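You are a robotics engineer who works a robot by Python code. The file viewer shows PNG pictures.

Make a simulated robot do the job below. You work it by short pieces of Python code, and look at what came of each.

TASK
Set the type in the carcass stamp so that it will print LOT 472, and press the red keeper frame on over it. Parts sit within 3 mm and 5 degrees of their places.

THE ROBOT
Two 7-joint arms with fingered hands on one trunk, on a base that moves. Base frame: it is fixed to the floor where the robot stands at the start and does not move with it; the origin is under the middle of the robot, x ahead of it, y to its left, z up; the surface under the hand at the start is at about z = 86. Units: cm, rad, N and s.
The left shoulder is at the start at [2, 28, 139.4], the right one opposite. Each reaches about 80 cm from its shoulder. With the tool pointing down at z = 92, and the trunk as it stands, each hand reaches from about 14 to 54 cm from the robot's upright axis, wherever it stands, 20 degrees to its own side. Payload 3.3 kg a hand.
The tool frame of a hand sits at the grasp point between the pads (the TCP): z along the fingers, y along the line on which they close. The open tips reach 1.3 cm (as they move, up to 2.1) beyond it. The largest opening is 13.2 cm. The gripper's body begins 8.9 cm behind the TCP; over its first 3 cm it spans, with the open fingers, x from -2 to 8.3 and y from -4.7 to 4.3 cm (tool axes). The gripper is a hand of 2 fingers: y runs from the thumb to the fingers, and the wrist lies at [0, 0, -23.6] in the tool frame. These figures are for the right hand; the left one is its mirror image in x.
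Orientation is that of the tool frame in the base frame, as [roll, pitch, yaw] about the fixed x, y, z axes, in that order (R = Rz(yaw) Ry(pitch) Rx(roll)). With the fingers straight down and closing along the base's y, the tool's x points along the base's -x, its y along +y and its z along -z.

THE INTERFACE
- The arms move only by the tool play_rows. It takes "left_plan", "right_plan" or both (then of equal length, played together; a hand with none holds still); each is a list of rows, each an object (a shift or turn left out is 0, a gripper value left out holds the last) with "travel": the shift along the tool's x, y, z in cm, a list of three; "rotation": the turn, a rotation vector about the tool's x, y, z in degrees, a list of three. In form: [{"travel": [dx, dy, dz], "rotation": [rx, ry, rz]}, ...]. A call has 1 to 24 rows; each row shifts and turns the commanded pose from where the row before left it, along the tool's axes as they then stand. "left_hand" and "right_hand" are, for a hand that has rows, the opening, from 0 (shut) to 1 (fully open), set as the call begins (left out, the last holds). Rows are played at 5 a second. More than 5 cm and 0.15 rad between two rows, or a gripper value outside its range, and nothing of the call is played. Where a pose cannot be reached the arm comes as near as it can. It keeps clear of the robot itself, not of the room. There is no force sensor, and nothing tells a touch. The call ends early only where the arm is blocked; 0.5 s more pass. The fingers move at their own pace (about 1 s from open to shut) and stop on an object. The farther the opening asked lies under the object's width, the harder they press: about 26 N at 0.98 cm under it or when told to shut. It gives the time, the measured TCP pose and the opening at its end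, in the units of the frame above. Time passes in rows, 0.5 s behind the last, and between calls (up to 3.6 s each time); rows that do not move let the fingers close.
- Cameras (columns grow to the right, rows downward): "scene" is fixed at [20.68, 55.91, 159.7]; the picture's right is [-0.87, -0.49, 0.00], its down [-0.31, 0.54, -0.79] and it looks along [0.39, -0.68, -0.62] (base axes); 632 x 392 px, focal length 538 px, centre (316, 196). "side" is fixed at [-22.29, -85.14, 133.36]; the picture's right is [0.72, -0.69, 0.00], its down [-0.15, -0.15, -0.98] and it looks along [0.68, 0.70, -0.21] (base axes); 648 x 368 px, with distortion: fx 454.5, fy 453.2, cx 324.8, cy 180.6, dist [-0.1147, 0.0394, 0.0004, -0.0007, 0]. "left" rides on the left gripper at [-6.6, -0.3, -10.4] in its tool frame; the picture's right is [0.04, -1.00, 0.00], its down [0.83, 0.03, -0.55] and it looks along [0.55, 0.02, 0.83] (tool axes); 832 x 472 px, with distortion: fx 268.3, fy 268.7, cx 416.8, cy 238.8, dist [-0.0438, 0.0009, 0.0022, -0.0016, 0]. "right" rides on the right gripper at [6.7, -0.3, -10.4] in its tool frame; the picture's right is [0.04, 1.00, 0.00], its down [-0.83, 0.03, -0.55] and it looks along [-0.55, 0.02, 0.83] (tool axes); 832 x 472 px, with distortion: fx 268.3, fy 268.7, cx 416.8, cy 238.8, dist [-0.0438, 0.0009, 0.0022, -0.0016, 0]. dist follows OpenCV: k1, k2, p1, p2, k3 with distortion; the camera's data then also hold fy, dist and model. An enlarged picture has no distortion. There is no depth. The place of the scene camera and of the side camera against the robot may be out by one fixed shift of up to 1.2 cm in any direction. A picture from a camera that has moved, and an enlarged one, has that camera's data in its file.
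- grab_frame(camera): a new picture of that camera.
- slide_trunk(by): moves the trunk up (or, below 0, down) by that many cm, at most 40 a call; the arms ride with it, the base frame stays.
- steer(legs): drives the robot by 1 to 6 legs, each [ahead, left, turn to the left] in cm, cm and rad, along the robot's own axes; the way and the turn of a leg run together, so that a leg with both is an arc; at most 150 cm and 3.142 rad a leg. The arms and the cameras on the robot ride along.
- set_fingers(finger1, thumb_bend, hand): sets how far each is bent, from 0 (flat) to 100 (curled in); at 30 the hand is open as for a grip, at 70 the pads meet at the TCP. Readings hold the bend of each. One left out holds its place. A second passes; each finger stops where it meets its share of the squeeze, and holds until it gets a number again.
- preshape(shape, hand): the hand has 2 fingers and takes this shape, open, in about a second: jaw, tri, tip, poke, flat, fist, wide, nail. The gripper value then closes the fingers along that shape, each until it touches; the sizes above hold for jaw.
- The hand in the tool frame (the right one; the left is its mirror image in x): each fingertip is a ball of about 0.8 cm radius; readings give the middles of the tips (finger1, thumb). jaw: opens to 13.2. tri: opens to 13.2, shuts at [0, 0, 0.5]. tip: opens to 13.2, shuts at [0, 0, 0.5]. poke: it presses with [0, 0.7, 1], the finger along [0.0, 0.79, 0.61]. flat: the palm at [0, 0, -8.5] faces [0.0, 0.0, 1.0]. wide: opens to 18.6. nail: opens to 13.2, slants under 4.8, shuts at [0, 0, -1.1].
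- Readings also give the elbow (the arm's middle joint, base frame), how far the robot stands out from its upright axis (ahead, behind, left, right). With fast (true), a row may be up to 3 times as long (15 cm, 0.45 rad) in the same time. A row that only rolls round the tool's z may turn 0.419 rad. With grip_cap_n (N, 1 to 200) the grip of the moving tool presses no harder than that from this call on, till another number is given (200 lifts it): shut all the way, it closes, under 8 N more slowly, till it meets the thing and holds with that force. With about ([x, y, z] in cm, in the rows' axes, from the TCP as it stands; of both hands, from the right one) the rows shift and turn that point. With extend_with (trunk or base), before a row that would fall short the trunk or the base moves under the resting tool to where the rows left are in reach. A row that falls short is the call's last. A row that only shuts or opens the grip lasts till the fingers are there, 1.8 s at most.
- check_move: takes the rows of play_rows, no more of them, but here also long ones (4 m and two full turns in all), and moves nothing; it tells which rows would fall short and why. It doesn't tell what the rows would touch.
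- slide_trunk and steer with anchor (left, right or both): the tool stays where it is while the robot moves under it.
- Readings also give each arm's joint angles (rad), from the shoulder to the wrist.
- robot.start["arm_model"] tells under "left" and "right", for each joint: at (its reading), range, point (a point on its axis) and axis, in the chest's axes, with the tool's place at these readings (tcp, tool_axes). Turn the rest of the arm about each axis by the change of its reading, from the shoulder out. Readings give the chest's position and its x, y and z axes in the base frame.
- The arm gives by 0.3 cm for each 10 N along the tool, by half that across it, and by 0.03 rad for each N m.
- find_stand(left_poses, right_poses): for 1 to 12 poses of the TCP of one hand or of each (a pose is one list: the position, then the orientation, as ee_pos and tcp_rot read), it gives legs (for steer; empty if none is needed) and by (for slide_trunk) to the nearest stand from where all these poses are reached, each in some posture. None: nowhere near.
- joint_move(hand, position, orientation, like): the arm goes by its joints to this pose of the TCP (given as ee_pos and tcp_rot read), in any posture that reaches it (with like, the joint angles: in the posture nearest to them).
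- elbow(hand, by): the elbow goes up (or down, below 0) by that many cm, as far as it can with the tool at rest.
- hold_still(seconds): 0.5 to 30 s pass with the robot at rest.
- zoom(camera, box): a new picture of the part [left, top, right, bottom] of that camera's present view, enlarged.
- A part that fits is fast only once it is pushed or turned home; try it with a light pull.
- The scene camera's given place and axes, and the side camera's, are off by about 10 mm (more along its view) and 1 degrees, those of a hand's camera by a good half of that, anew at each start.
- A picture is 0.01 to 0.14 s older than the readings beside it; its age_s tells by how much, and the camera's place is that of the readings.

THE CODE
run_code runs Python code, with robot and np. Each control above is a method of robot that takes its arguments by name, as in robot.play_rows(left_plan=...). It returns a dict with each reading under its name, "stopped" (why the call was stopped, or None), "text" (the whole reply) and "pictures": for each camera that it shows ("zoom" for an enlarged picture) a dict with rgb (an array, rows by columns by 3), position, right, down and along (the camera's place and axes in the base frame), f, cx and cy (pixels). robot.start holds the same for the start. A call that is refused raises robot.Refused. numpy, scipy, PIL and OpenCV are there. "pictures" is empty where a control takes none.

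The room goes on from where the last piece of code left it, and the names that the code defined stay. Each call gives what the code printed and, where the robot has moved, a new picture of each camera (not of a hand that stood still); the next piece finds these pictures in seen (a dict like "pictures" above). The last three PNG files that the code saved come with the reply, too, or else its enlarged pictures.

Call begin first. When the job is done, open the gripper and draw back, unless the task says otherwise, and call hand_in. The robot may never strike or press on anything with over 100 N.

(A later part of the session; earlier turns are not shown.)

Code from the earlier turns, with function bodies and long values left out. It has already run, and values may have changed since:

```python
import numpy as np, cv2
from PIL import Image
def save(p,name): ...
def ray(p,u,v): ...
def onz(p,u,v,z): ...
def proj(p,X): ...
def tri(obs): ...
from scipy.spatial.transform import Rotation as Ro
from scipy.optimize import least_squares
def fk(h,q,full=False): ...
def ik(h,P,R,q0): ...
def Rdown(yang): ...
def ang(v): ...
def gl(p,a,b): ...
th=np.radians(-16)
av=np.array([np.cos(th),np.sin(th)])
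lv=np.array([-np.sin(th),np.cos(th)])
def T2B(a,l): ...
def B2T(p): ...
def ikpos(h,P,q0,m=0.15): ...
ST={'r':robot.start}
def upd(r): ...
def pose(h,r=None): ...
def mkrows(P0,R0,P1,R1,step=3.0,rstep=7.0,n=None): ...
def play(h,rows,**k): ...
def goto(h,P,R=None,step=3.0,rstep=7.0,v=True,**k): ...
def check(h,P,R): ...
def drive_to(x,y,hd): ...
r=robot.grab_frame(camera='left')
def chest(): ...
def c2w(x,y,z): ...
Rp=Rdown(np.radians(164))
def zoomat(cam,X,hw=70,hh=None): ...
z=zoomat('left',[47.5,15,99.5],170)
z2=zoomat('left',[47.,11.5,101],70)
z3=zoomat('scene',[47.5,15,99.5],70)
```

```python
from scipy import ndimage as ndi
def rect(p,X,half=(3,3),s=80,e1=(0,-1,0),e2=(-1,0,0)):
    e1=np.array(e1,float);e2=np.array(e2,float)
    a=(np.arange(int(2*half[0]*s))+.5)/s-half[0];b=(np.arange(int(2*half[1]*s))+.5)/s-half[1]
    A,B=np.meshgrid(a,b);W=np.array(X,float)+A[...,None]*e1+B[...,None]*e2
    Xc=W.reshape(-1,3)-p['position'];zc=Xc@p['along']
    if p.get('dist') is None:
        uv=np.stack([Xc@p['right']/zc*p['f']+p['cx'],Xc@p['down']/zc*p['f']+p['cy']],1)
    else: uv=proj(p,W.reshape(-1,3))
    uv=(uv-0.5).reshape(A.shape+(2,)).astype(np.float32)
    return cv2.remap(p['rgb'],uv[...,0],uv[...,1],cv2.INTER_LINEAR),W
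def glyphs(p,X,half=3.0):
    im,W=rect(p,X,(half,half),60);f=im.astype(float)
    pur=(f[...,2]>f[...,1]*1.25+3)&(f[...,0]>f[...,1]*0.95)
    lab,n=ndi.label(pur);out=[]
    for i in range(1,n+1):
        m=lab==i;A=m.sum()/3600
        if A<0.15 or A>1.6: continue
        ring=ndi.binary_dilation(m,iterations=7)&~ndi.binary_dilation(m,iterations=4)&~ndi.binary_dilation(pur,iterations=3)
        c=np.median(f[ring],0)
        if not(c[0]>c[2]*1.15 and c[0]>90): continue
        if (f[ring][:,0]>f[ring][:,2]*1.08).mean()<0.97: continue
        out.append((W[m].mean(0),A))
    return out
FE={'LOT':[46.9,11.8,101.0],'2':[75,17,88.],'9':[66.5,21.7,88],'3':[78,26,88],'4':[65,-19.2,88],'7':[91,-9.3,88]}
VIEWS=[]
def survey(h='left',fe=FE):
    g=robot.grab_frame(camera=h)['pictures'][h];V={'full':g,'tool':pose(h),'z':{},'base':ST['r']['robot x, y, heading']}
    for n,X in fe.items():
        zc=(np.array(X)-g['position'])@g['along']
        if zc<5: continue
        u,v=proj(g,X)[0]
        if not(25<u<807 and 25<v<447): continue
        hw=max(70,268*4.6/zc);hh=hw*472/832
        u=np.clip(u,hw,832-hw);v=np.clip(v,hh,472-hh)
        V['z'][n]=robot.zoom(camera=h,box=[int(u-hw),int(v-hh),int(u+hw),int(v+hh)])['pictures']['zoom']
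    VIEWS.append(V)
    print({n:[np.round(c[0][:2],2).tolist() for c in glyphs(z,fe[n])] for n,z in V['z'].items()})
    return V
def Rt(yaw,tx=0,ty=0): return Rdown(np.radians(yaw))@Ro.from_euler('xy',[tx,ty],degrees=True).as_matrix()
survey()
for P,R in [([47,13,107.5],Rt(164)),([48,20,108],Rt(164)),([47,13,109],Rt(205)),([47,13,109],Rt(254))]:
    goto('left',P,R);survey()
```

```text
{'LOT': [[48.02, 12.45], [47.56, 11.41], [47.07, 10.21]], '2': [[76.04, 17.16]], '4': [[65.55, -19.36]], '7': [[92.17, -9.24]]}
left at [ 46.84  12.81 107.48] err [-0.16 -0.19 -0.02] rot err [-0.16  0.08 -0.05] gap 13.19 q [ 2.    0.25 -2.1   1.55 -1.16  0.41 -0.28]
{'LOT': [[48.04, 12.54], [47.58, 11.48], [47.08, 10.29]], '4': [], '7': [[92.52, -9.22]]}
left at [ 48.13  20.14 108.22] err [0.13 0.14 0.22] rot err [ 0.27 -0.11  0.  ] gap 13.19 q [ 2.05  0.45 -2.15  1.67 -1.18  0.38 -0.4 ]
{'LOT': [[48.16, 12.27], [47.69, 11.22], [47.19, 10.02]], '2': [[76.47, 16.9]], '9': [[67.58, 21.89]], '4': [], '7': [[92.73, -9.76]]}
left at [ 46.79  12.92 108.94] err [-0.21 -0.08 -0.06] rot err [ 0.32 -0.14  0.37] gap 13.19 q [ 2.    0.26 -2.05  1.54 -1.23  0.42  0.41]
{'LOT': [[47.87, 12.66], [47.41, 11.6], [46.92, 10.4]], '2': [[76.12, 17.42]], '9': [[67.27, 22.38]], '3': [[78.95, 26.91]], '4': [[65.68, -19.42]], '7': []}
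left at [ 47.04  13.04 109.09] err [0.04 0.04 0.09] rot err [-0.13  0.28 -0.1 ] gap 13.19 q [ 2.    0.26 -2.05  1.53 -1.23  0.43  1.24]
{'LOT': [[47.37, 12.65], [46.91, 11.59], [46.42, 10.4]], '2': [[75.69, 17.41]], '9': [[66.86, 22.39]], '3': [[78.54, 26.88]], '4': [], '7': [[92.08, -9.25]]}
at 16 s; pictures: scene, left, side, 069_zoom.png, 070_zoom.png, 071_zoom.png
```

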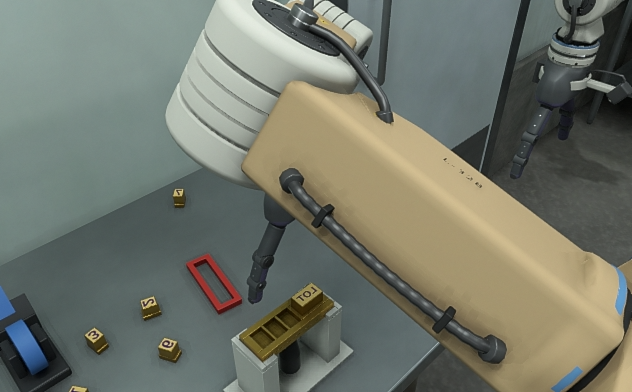

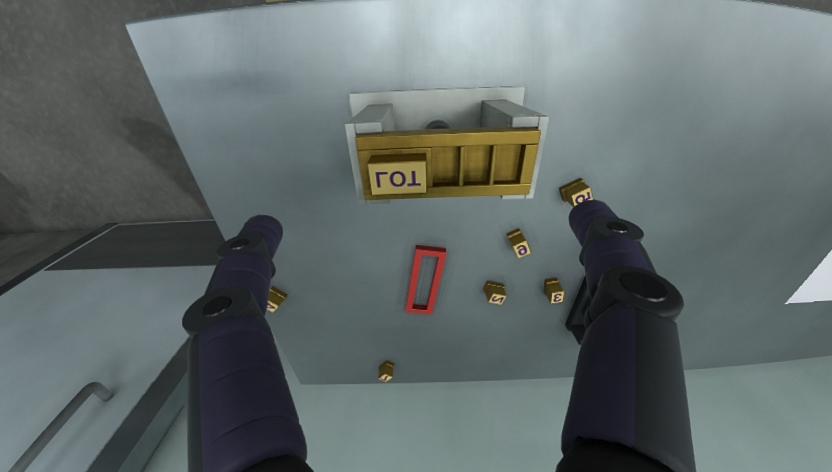

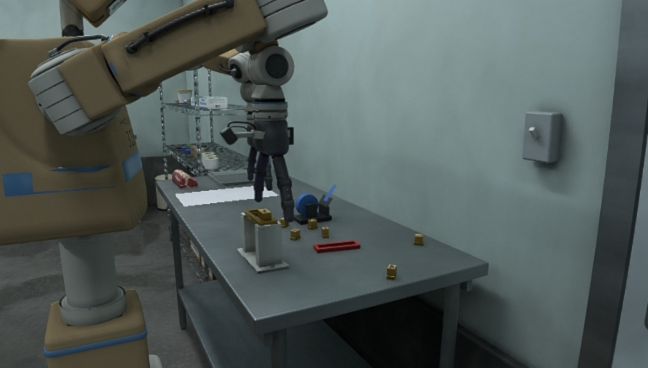

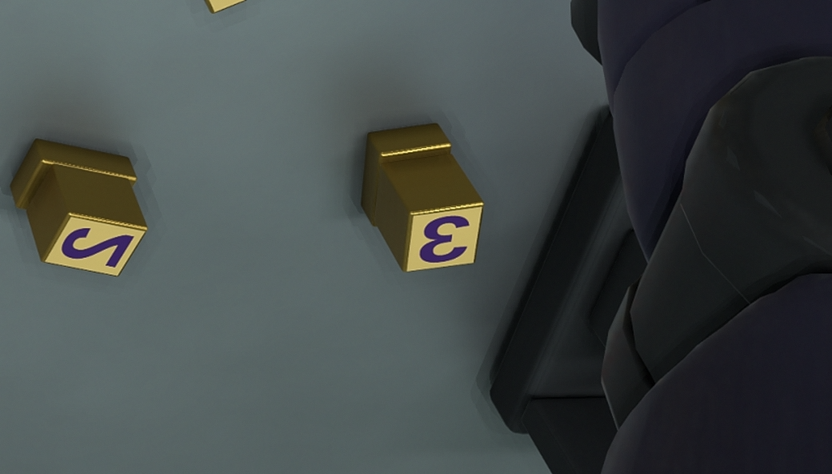

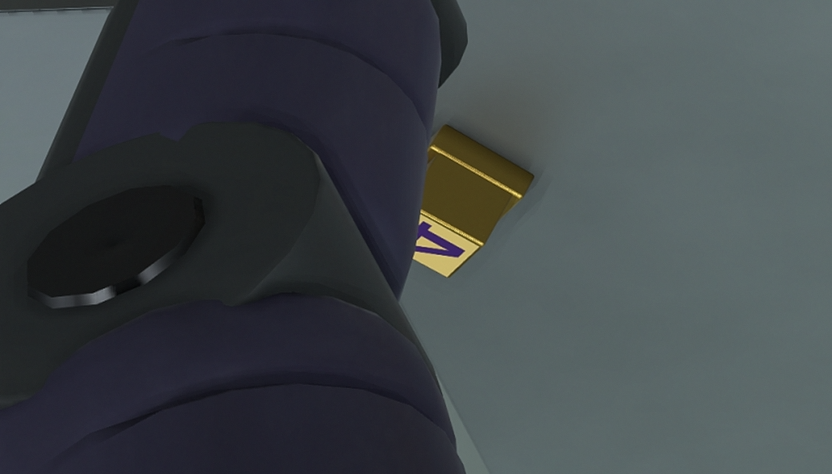

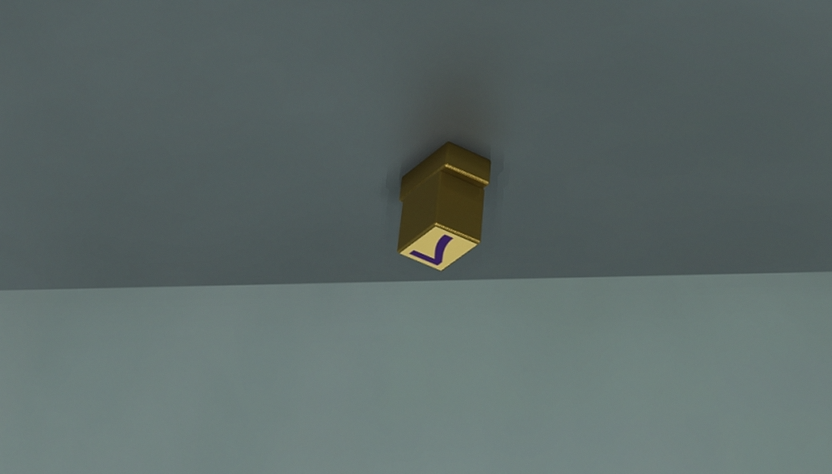

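```python
for P,R in [([47,13,109],Rt(300)),([47,13,110],Rt(254,0,20)),([47,13,110],Rt(205,18,0)),([47,13,110],Rt(164,0,-20)),([47,15,110],Rt(164,0,20)),([47,13,109],Rt(120)),([47,13,109],Rt(74)),([47,13,109],Rt(45)),([47,13,111],Rt(110,-15,0)),([47,15,108],Rt(164))]:
    t=check('left',P,R)
    if not t.startswith('every'): print('skip',t[:200]);continue
    goto('left',P,R);survey()
save(VIEWS[-1]['z']['LOT'],'a.png')
```

```text
left at [ 47.06  12.97 108.75] err [ 0.06 -0.03 -0.25] rot err [-0.13  0.19 -0.21] gap 13.19 q [ 2.    0.26 -2.05  1.53 -1.22  0.43  2.05]
{'LOT': [[47.12, 12.33], [46.66, 11.28], [46.18, 10.09]], '2': [[75.5, 17.21]], '9': [[66.62, 22.18]], '3': [[78.33, 26.67]], '4': [[65.14, -19.74]], '7': []}
left at [ 46.97  13.06 110.18] err [-0.03  0.06  0.18] rot err [ 0.04 -0.55 -0.03] gap 13.19 q [ 2.14  0.35 -2.08  2.02 -1.09 -0.01  1.62]
{'LOT': [[47.24, 12.68], [46.78, 11.63], [46.3, 10.44]], '2': [[75.62, 17.29]], '9': [[66.79, 22.29]], '3': [[78.44, 26.74]], '4': [], '7': [[92.1, -9.41]]}
left at [ 46.94  12.93 110.06] err [-0.06 -0.07  0.06] rot err [ 0.12  0.28 -0.03] gap 13.19 q [ 2.17  0.08 -2.2   1.77 -1.13  0.26  0.73]
{'LOT': [[47.71, 12.61], [47.24, 11.54], [46.75, 10.33]], '2': [[76.11, 17.43]], '9': [[67.24, 22.43]], '3': [[78.99, 26.96]], '4': [[65.57, -19.53]], '7': [[92.44, -9.25]]}
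left at [ 46.89  12.99 110.04] err [-0.11 -0.01  0.04] rot err [-0.01  0.2   0.24] gap 13.19 q [ 2.14 -0.18 -2.4   1.37 -1.18  0.68 -0.24]
{'LOT': [[48.03, 12.33], [47.57, 11.27], [47.08, 10.06]], '2': [[76.31, 17.2]], '9': [[67.44, 22.18]], '4': [], '7': [[92.64, -9.47]]}
left at [ 47.2   15.15 110.09] err [0.2  0.15 0.09] rot err [-0.34 -0.16 -0.02] gap 13.19 q [ 2.06  0.62 -2.14  1.71 -0.9   0.5  -0.39]
{'LOT': [[48.12, 12.58], [47.66, 11.54], [47.17, 10.36]], '4': [], '7': [[92.18, -9.33]]}
left at [ 46.98  12.96 108.83] err [-0.02 -0.04 -0.17] rot err [ 0.41  0.04 -0.29] gap 13.19 q [ 2.08  0.22 -2.2   1.57 -1.07  0.49 -1.02]
{'LOT': [[48.14, 12.12], [47.68, 11.07], [47.19, 9.87]], '4': [[65.63, -19.69]]}
left at [ 46.97  12.93 108.85] err [-0.03 -0.07 -0.15] rot err [-0.17 -0.07  0.09] gap 13.19 q [ 2.11  0.21 -2.24  1.59 -1.01  0.51 -1.79]
{'LOT': [[47.84, 11.67], [47.38, 10.62], [46.89, 9.43]]}
left at [ 46.94  12.99 109.07] err [-0.06 -0.01  0.07] rot err [0.06 0.1  0.05] gap 13.19 q [ 2.11  0.21 -2.25  1.58 -1.01  0.52 -2.31]
{'LOT': [[47.67, 11.8], [47.21, 10.74], [46.72, 9.54]], '9': [[67.2, 21.86]]}
left at [ 47.18  13.02 111.13] err [0.18 0.02 0.13] rot err [ 0.14 -0.25 -0.03] gap 13.19 q [ 2.07 -0.13 -2.38  1.14 -1.31  0.85 -1.46]
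{'LOT': [[48.18, 11.99], [47.72, 10.94], [47.23, 9.76]]}
left at [ 46.85  14.94 107.99] err [-0.15 -0.06 -0.01] rot err [-0.15  0.32  0.12] gap 13.19 q [ 1.97  0.34 -2.01  1.59 -1.26  0.36 -0.34]
{'LOT': [[48.12, 12.41], [47.66, 11.35], [47.17, 10.15]], '2': [[76.41, 17.19]], '4': [], '7': [[92.68, -9.4]]}
at 36 s; pictures: scene, left, side, a.png
```

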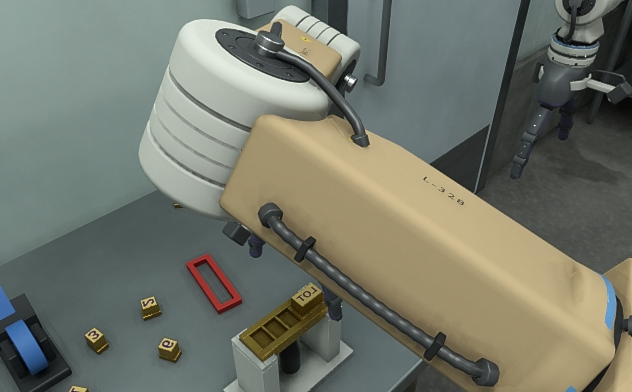

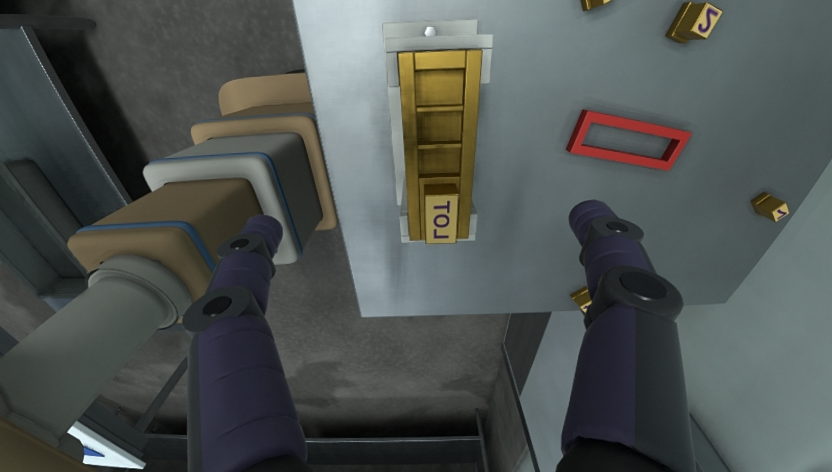

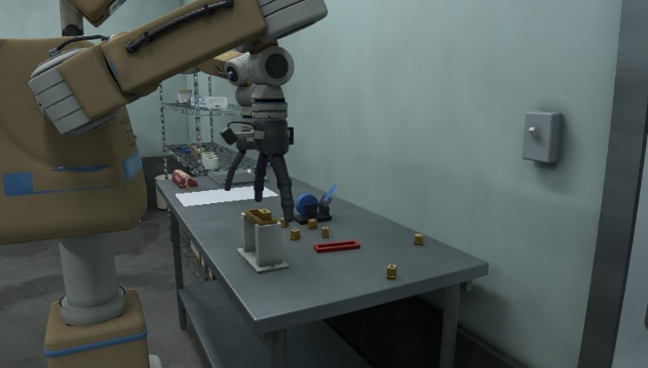

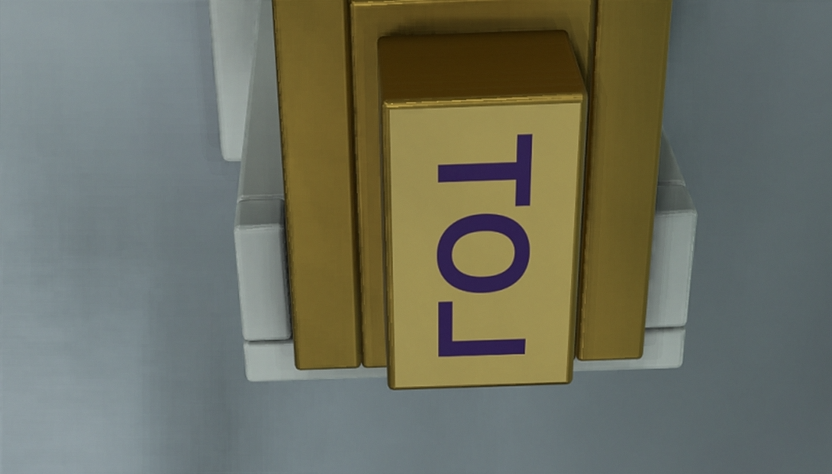

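```python
np.set_printoptions(precision=3,suppress=True,linewidth=160)
def camRT(p): 
    R=np.stack([p['right'],p['down'],p['along']],1);U,_,Vt=np.linalg.svd(R);return np.array(p['position'],float),U@Vt
def obs_of(V,fe=FE):
    O=[]
    for n,z in V['z'].items():
        G=glyphs(z,fe[n])
        if n=='LOT':
            if len(G)!=3: continue
            G=sorted(G,key=lambda g:g[0][1]);names=['L','O','T']
        else:
            if len(G)!=1: continue
            names=[n]
        for nm,g in zip(names,G):
            c,R=camRT(z);d=R.T@(g[0]-c);O.append((nm,d[:2]/d[2]))
    return O
for V in VIEWS: V['obs']=obs_of(V)
rel=[]
for V in VIEWS:
    c,R=camRT(V['full']);P,Rr=V['tool'];rel.append(np.r_[Rr.T@(c-P),np.degrees(Ro.from_matrix(Rr.T@R).as_rotvec())])
rel=np.array(rel);print(rel.mean(0),rel.std(0))
MOUNT={'left':(rel.mean(0)[:3],Ro.from_rotvec(np.radians(rel.mean(0)[3:])).as_matrix())}
names=['L','O','T','2','9','3','4','7']
X0=np.array([[46.7,10,101],[47.2,11.2,101],[47.6,12.3,101]]+[FE[n] for n in names[3:]],float)
def solve(src):
    def f(x):
        X=x[6:].reshape(-1,3);res=[]
        for V in VIEWS:
            if src=='cam': c,R=camRT(V['full'])
            else:
                P,Rr=V['tool'];c=P+Rr@MOUNT['left'][0];R=Rr@MOUNT['left'][1]
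            c=c+R@x[:3];R=R@Ro.from_rotvec(x[3:6]).as_matrix()
            for nm,uv in V['obs']:
                d=R.T@(X[names.index(nm)]-c);res+=list((d[:2]/d[2]-uv)*d[2]*(1 if nm in 'LOT' else .6))
        return np.array(res)
    s=least_squares(f,np.r_[np.zeros(6),X0.ravel()],loss='soft_l1',f_scale=0.1)
    print(src,'rms',s.fun.std(),'t',s.x[:3],'r',np.degrees(s.x[3:6]));print(s.x[6:].reshape(-1,3))
    cov=np.linalg.inv(s.jac.T@s.jac)*s.fun.var();print('sd',np.sqrt(np.diag(cov))[:9])
    return s
s1=solve('cam');s2=solve('tool')
```

```text
[ -6.662  -0.285 -10.242 -26.681  25.596 -84.908] [0.044 0.082 0.071 0.104 0.07  0.084]
cam rms 0.04109662742327317 t [-0.364  0.105  0.71 ] r [-0.12   0.019  0.407]
[[ 46.676  10.042 100.921]
 [ 47.161  11.207 100.917]
 [ 47.62   12.234 100.916]
 [ 74.767  16.741  88.854]
 [ 66.304  21.572  88.853]
 [ 77.528  25.819  88.9  ]
 [ 64.246 -18.144  89.114]
 [ 90.16   -8.828  88.981]]
sd [0.019 0.031 0.049 0.001 0.001 0.001 0.014 0.019 0.05 ]
tool rms 0.03864714166102366 t [-0.378  0.281  0.555] r [0.006 0.035 0.311]
[[ 46.652  10.029 101.146]
 [ 47.135  11.193 101.139]
 [ 47.592  12.218 101.136]
 [ 74.798  16.778  88.971]
 [ 66.205  21.586  89.088]
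 [ 77.72   25.924  88.881]
 [ 64.452 -18.434  88.989]
 [ 90.18   -8.777  89.114]]
sd [0.018 0.029 0.046 0.001 0.001 0.001 0.013 0.018 0.048]
at 36 s; pictures: none, as the robot has not moved
```

```python
def avgcam(h,g,tool):
    c,R=camRT(g);P,Rr=tool;c2=P+Rr@MOUNT[h][0];R2=Rr@MOUNT[h][1]
    return (c+c2)/2,R@Ro.from_rotvec(Ro.from_matrix(R.T@R2).as_rotvec()/2).as_matrix()
nV=len(VIEWS)
def fb(x):
    X=x[6:30].reshape(-1,3);D=x[30:].reshape(-1,6);res=[]
    for V,dv in zip(VIEWS,D):
        c,R=avgcam('left',V['full'],V['tool'])
        c=c+R@x[:3]+dv[:3];R=R@Ro.from_rotvec(x[3:6]+dv[3:]).as_matrix();V['cam']=(c,R)
        for nm,uv in V['obs']:
            d=R.T@(X[names.index(nm)]-c);res+=list((d[:2]/d[2]-uv)/(0.0003 if nm in 'LOT' else .0006))
        res+=list(dv[:3]/0.04)+list(dv[3:]/0.0012)
    return np.array(res)
sb=least_squares(fb,np.r_[(s1.x+s2.x)/2,np.zeros(6*nV)],loss='soft_l1',f_scale=2,x_scale='jac');fb(sb.x)
print(sb.fun.std(),sb.x[:3],np.degrees(sb.x[3:6]));XF=dict(zip(names,sb.x[6:30].reshape(-1,3)));print(XF);print(sb.x[30:].reshape(-1,6).std(0))
CORR={'left':(sb.x[:3].copy(),Ro.from_rotvec(sb.x[3:6]).as_matrix())}
CAMT={'left':(MOUNT['left'][0]+MOUNT['left'][1]@CORR['left'][0],MOUNT['left'][1]@CORR['left'][1])}
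print(CAMT)
def setcam(p,c,R):
    q=dict(p);q.update(position=c,right=R[:,0],down=R[:,1],along=R[:,2]);return q
def cal(p,h='left'):
    c,R=avgcam(h,p,p['tool']);return setcam(p,c+R@CORR[h][0],R@CORR[h][1])
def toolof(p,h='left'):
    c,R=camRT(p);Rr=R@CAMT[h][1].T;return c-Rr@CAMT[h][0],Rr
def grid(im,half,s,st=1.0):
    im=im.copy()
    for k in np.arange(-np.floor(half[0]),half[0],st):
        x=int(round((k+half[0])*s));cv2.line(im,(x,0),(x,8),(255,255,255),1);cv2.putText(im,'%g'%k,(x+2,20),0,0.4,(255,255,255),1)
    for k in np.arange(-np.floor(half[1]),half[1],st):
        y=int(round((k+half[1])*s));cv2.line(im,(0,y),(8,y),(255,255,255),1);cv2.putText(im,'%g'%k,(10,y+4),0,0.4,(255,255,255),1)
    return im
av3=np.r_[av,0];lv3=np.r_[lv,0]
ims=[]
for i in [0,4,11]:
    V=VIEWS[i];ims.append(grid(rect(setcam(V['z']['LOT'],*V['cam']),XF['O'],(4,2),100,-lv3,-av3)[0],(4,2),100))
Image.fromarray(np.vstack(ims)).save('a.png')
# new close views of the pockets
PV=[]
def lookat(X,hw,h='left'):
    z=zoomat(h,X,hw);return cal(z,h)
def anchor(zs,h='left'):
    # refine the camera position by the LOT glyphs
    z=lookat(XF['O'],80,h);G=sorted(glyphs(z,XF['O']),key=lambda g:g[0][1])
    d=np.mean([XF[n]-g[0] for n,g in zip('LOT',G)],0);d[2]=0;print('anchor shift',d)
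    return [setcam(p,p['position']+d,camRT(p)[1]) for p in zs]
for P,R in [([48.3,14.5,106],Rt(164)),([45,15,106],Rt(74)),([51,14,106],Rt(254))]:
    goto('left',P,R);PV+=anchor([lookat([48,14.5,99],170 if len(PV)==0 else 130)])
ims=[grid(rect(p,[48.0,14.3,99.0],(7.5,3),80,-lv3,-av3)[0],(7.5,3),80) for p in PV]
Image.fromarray(np.vstack(ims)).save('b.png');save(PV[-1],'c.png')
```

```text
0.32112167667727326 [-0.378  0.171  0.62 ] [-0.096  0.039  0.374]
{'L': array([ 46.662,  10.031, 101.   ]), 'O': array([ 47.147,  11.198, 100.995]), 'T': array([ 47.606,  12.227, 100.994]), '2': array([74.75 , 16.767, 88.958]), '9': array([66.257, 21.582, 88.971]), '3': array([77.616, 25.879, 88.916]), '4': array([ 64.399, -18.364,  89.025]), '7': array([90.252, -8.86 , 89.007])}
[0.017 0.02  0.026 0.    0.    0.   ]
{'left': (array([-6.193,  0.113, -9.819]), array([[ 0.046,  0.831,  0.554],
       [-0.999,  0.041,  0.022],
       [-0.004, -0.554,  0.832]]))}
left at [ 48.29  14.7  106.01] err [-0.01  0.2   0.01] rot err [-0.073 -0.253 -0.054] gap 13.19 q [ 1.92   0.312 -2.039  1.51  -1.229  0.342 -0.386]
anchor shift [-0.021 -0.091  0.   ]
left at [ 44.87  14.89 105.96] err [-0.13 -0.11 -0.04] rot err [0.007 0.356 0.038] gap 13.19 q [ 2.039  0.297 -2.197  1.721 -1.031  0.372 -1.756]
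anchor shift [ 0.049 -0.078  0.   ]
left at [ 51.18  13.86 105.81] err [ 0.18 -0.14 -0.19] rot err [ 0.214 -0.002 -0.1  ] gap 13.19 q [ 1.869  0.234 -2.039  1.269 -1.274  0.387  1.03 ]
anchor shift [ 0.045 -0.018  0.   ]
at 45 s; pictures: scene, left, side, a.png, b.png, c.png
```

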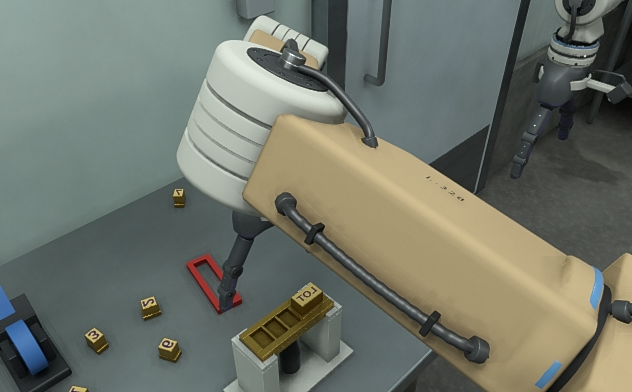

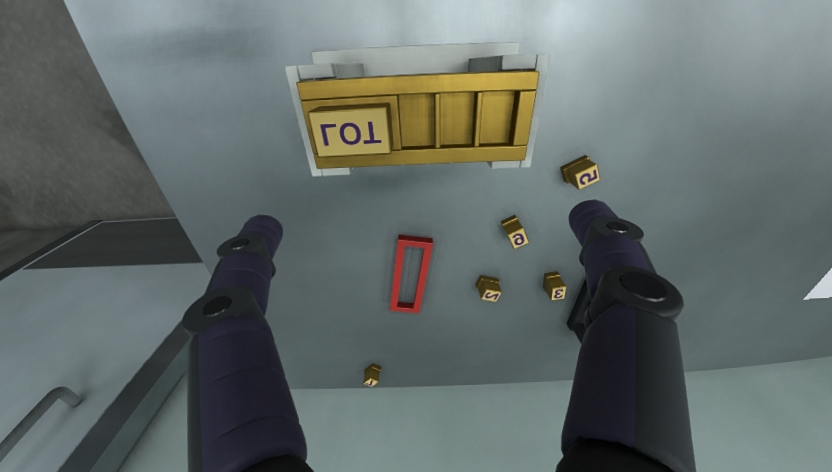

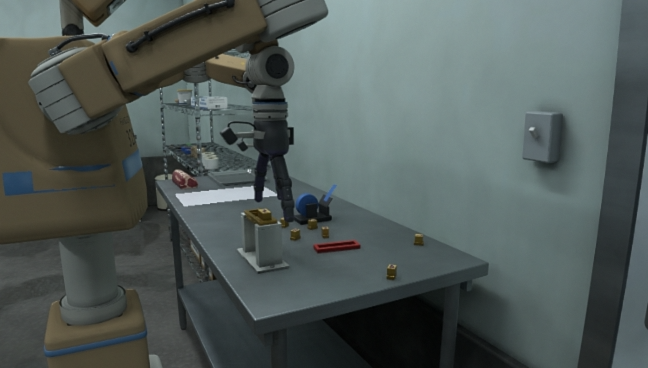

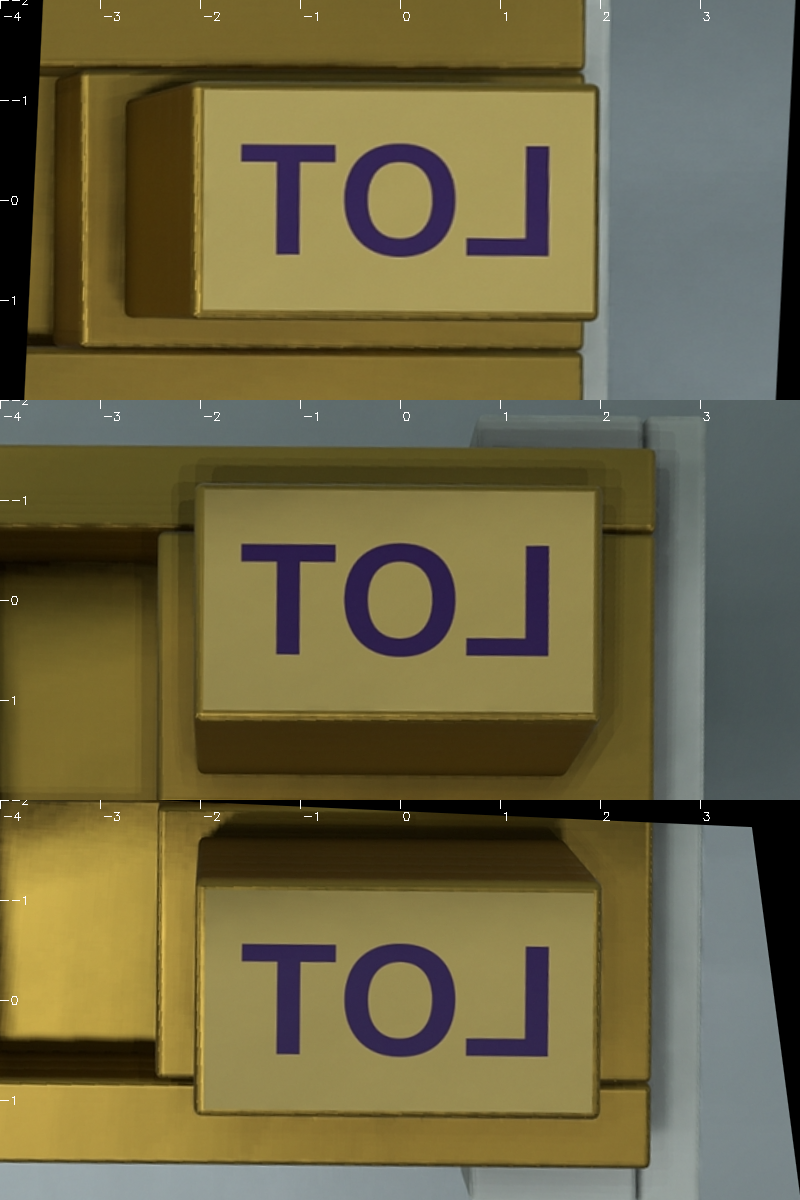

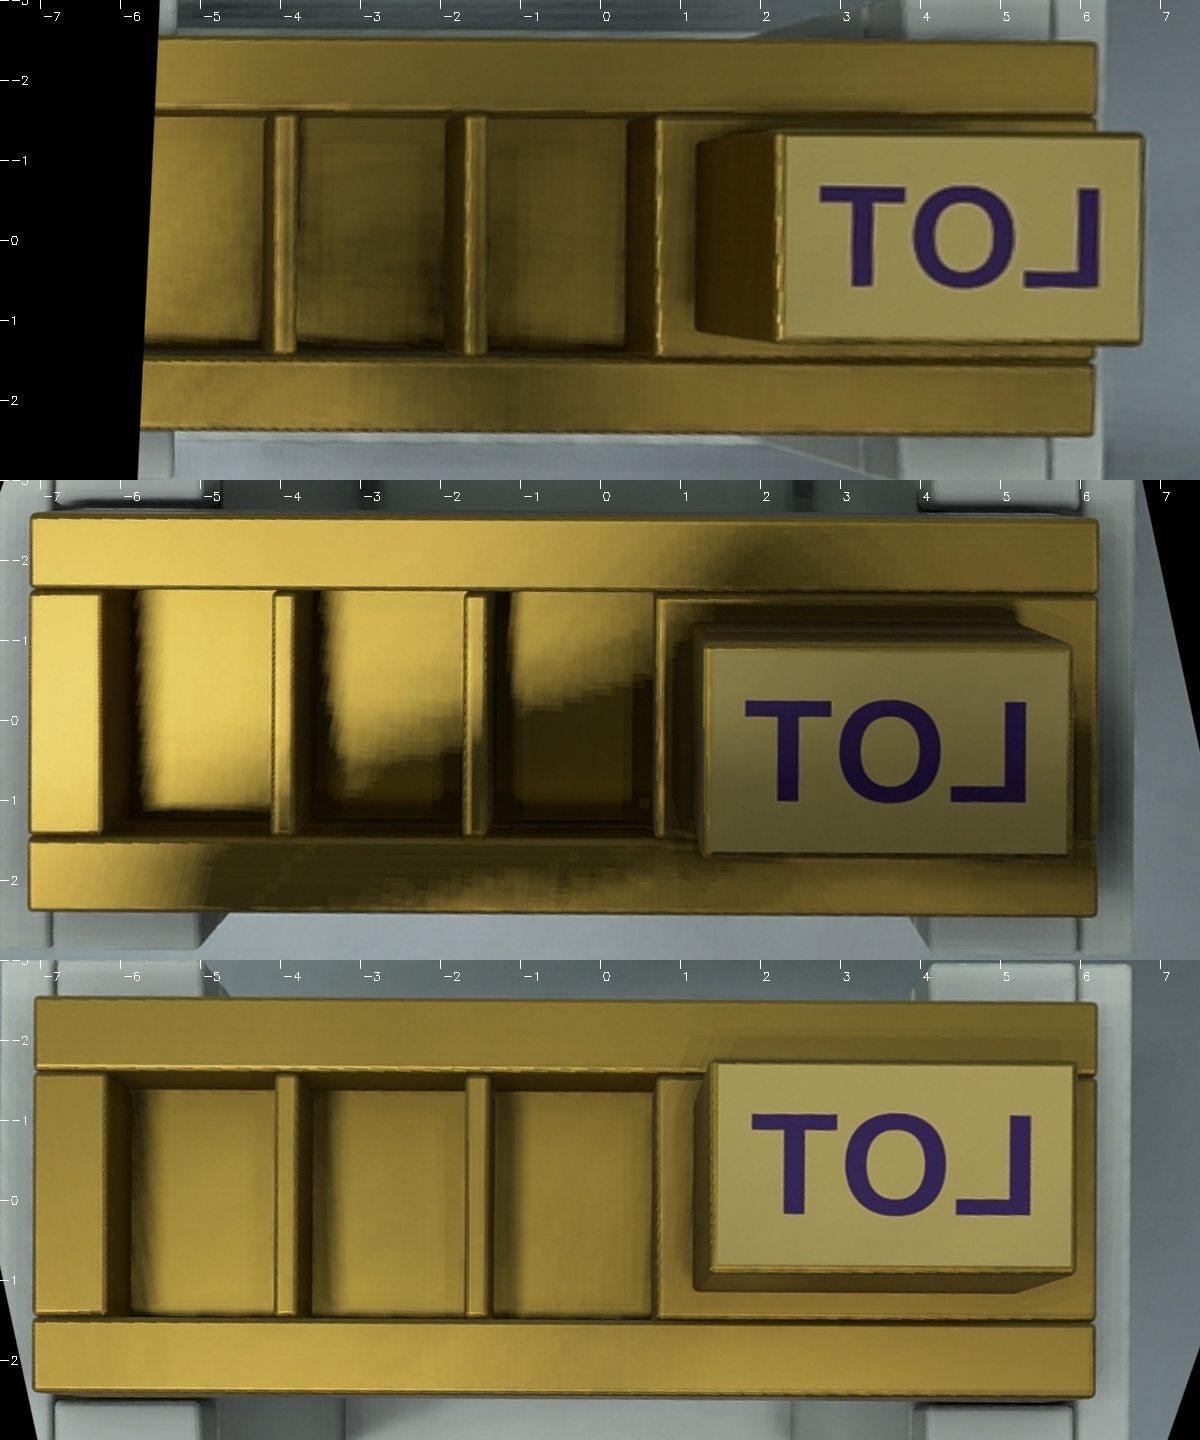

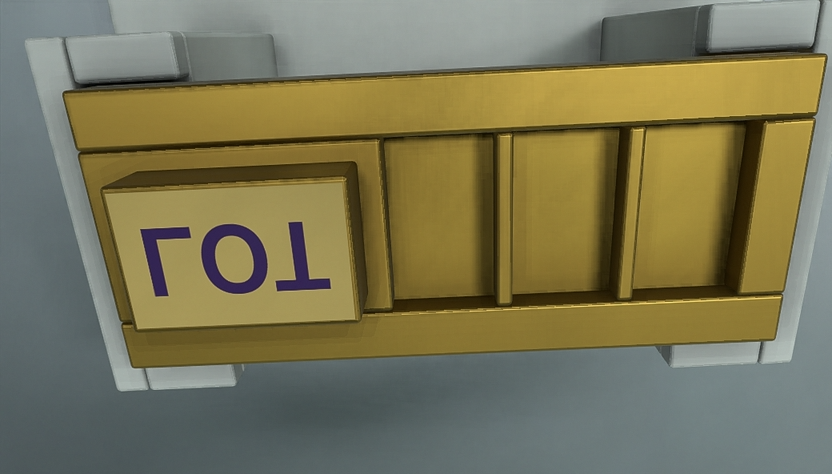

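```python
goto('left',[47,15,112],Rt(164))
Z0=[{'travel':[0,0,0],'rotation':[0,0,0]}]
def grip(h,val,n=3,**k):
    r=upd(robot.play_rows(**{h+'_plan':Z0*n,h+'_hand':val},**k));print('gap',r[h+'_finger_gap'],r[h+'_fingertips'],r[h+'_bend']);return r
for g in [0.6,0.4,0.3,0.18]:
    grip('left',g)
z=zoomat('left',pose('left')[0],150);save(z,'a.png')
z=zoomat('side',pose('left')[0]+[0,0,3],60);save(z,'b.png')
z=zoomat('right',pose('left')[0]+[0,0,3],70);save(z,'c.png')
```

```text
left at [ 46.88  15.09 112.03] err [-0.12  0.09  0.03] rot err [-0.332 -0.119 -0.111] gap 13.19 q [ 2.164  0.298 -2.175  1.627 -1.122  0.532 -0.29 ]
gap 7.97 [[0.07, 4.75, 0.48], [0.01, -4.83, 0.51]] [46.0, 46.0]
gap 5.18 [[0.04, 3.4, 0.47], [0.01, -3.55, 0.5]] [54.0, 54.0]
gap 3.93 [[-0.04, 2.7, 0.45], [-0.04, -2.82, 0.39]] [58.0, 58.0]
gap 2.19 [[-0.01, 1.94, 0.5], [-0.03, -2.01, 0.52]] [63.0, 63.0]
at 54 s; pictures: scene, left, side, a.png, b.png, c.png
```

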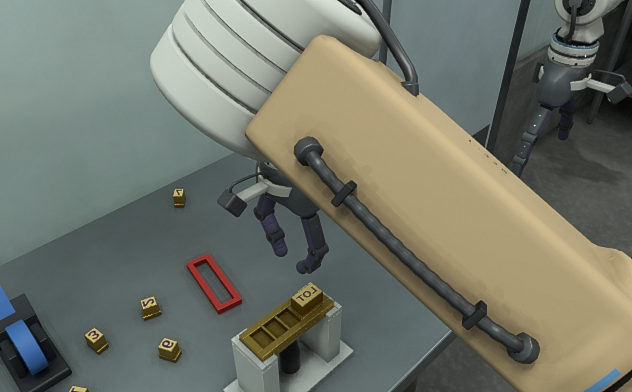

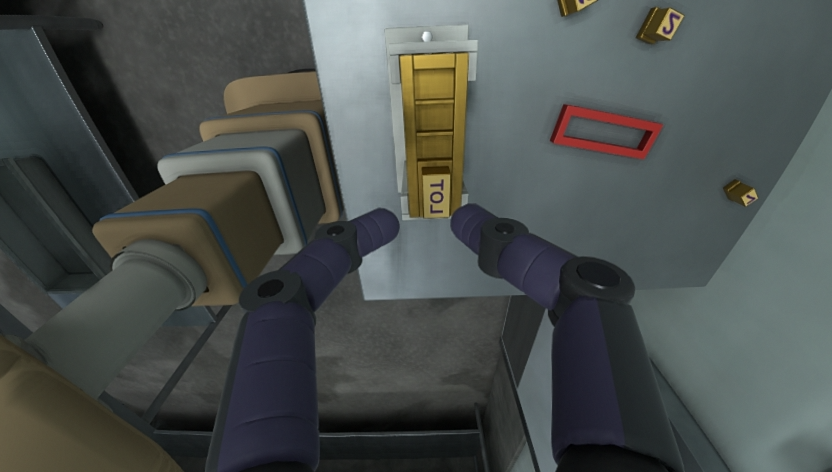

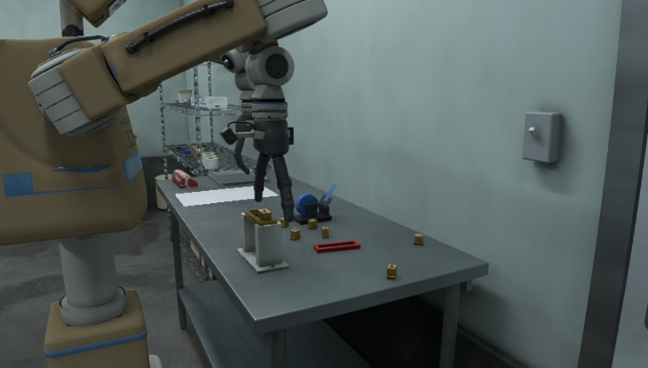

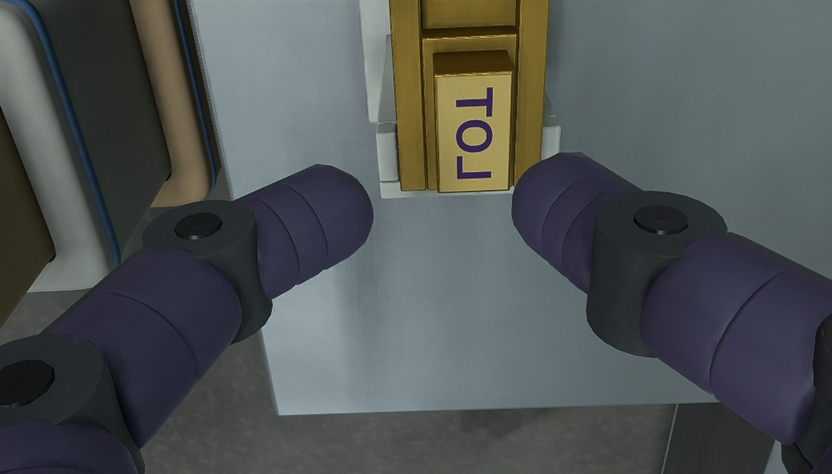

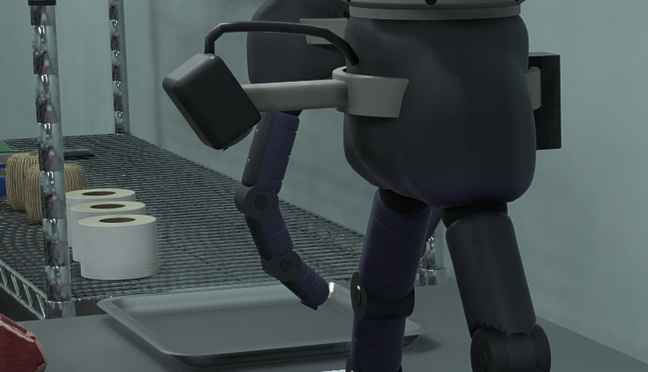

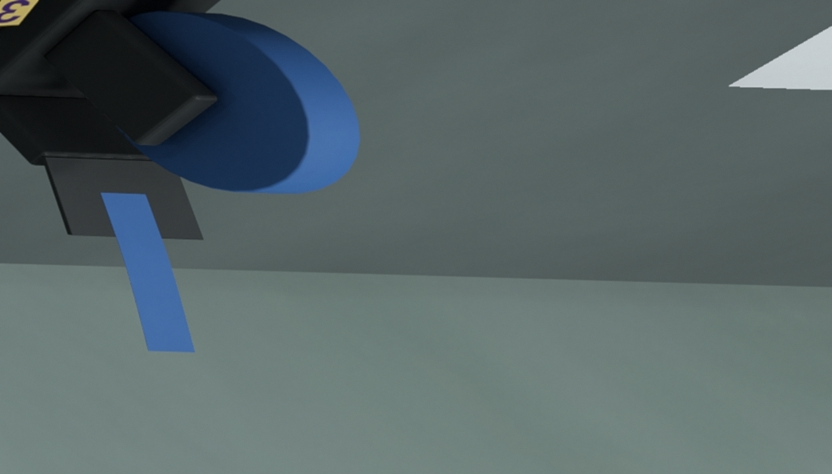

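```python
def look(X,hw=80,h='left'):
    return cal(zoomat(h,X,hw),h)
SC0=zoomat('scene',[47.8,14.5,99.5],60)
goto('right',c2w(31,-22,128))
grip('left',0.4)
r=drive_to(*T2B(-31,-33),th)
r=drive_to(*T2B(-1,-33),th)
print(r['stands out'])
```

```text
right at [ 23.94 -22.04 128.1 ] err [-0.273 -0.186  0.1  ] rot err [0. 0. 0.] gap 13.18 q [ 2.686  0.457 -2.044  1.962 -1.286  0.927  1.396]
gap 5.16 [[-0.04, 3.38, 0.5], [-0.01, -3.5, 0.5]] [54.0, 54.0]
base [-12.51, -36.03, -0.286] [-31.494 -33.509]
base [17.64, -43.97, -0.282] [ -0.323 -32.831]
[49.4, 28.7, 41.3, 45.4]
at 64 s; pictures: scene, right, left, side, 170_zoom.png
```

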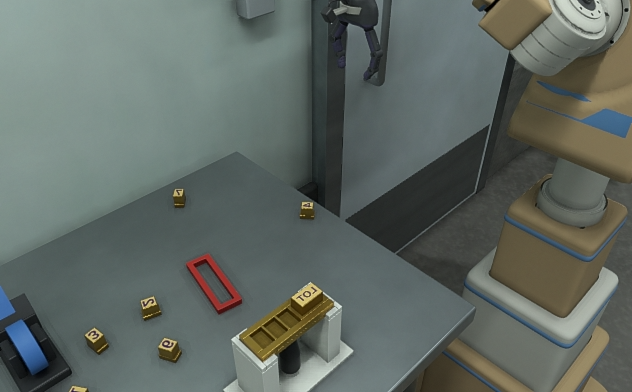

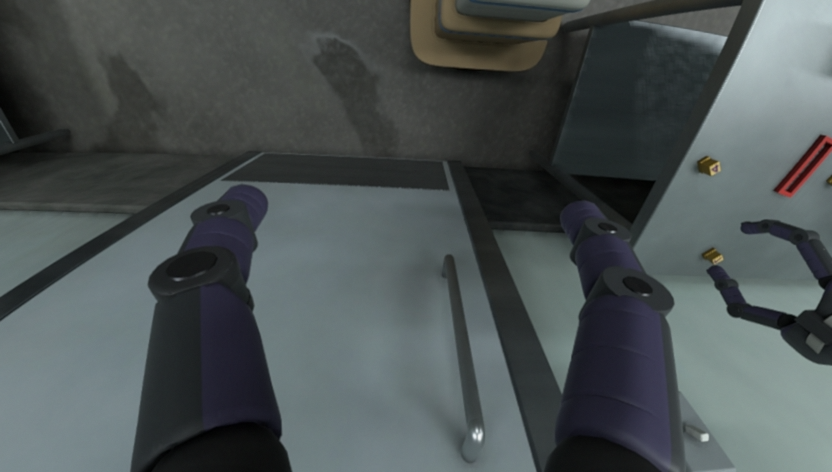

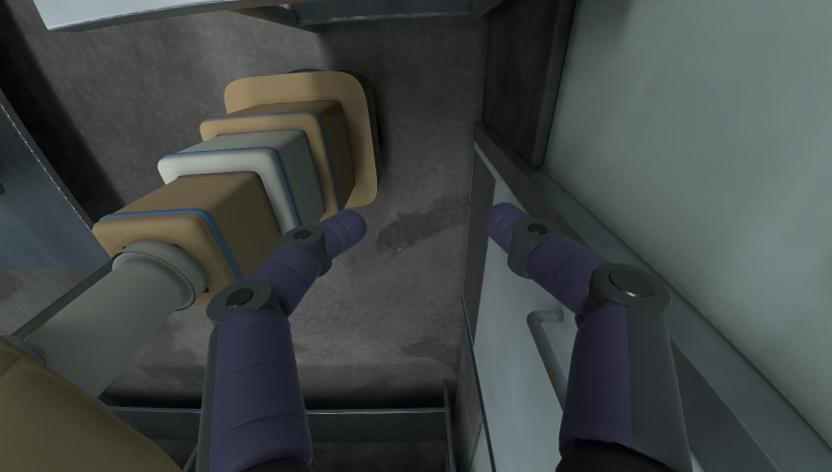

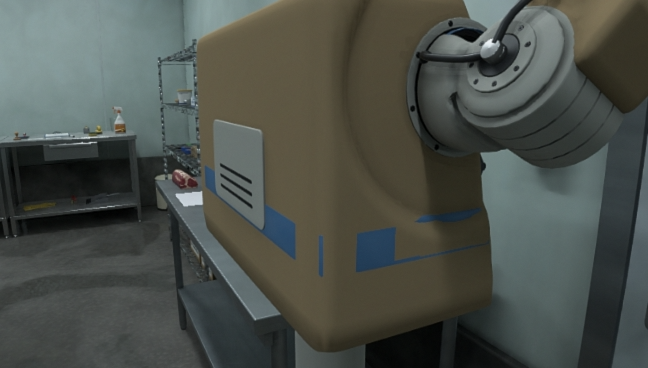

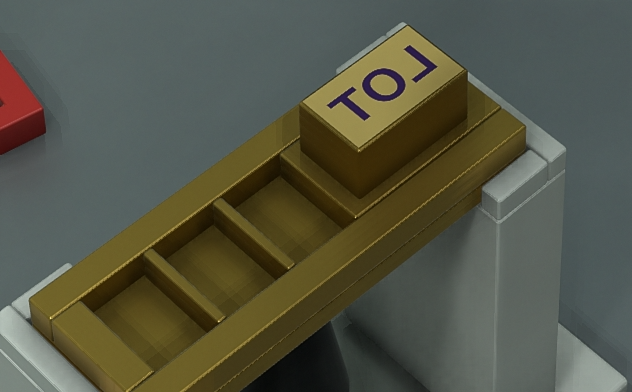

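```python
upd(robot.slide_trunk(by=-6))
X4=np.array([64.4,-18.4,89.0])
print(check('left',X4+[0,0,7],Rt(206)),check('left',X4+[0,0,-.3],Rt(206)))
goto('left',X4+[0,0,15],Rt(206))
goto('left',X4+[0,0,5],Rt(206))
p=look(X4,70);print(glyphs(p,X4))
def uvec(a): return np.array([np.cos(np.radians(a)),np.sin(np.radians(a)),0])
im=grid(rect(p,X4,(3,3),120,uvec(26-90),-uvec(26))[0],(3,3),120);Image.fromarray(im).save('a.png');save(p,'b.png')
```

```text
every row is in reach
left fingertips at the last pose, as now bent (base frame): [[61.5, -20.0, 95.5], [67.7, -16.9, 95.5]] every row is in reach
left fingertips at the last pose, as now bent (base frame): [[61.5, -20.0, 88.2], [67.7, -16.9, 88.2]]
left at [ 64.53 -18.25 104.1 ] err [0.13 0.15 0.1 ] rot err [-0.04   0.082  0.115] gap 5.2 q [ 2.162  0.86  -2.157  1.799 -1.363  0.332  0.033]
left at [ 64.53 -18.62  94.01] err [ 0.13 -0.22  0.01] rot err [-0.04   0.082  0.115] gap 5.2 q [ 1.902  0.846 -2.215  1.766 -1.14   0.133  0.045]
[(array([ 64.378, -18.483,  89.   ]), np.float64(1.1425))]
at 69 s; pictures: scene, right, left, side, a.png, b.png
```

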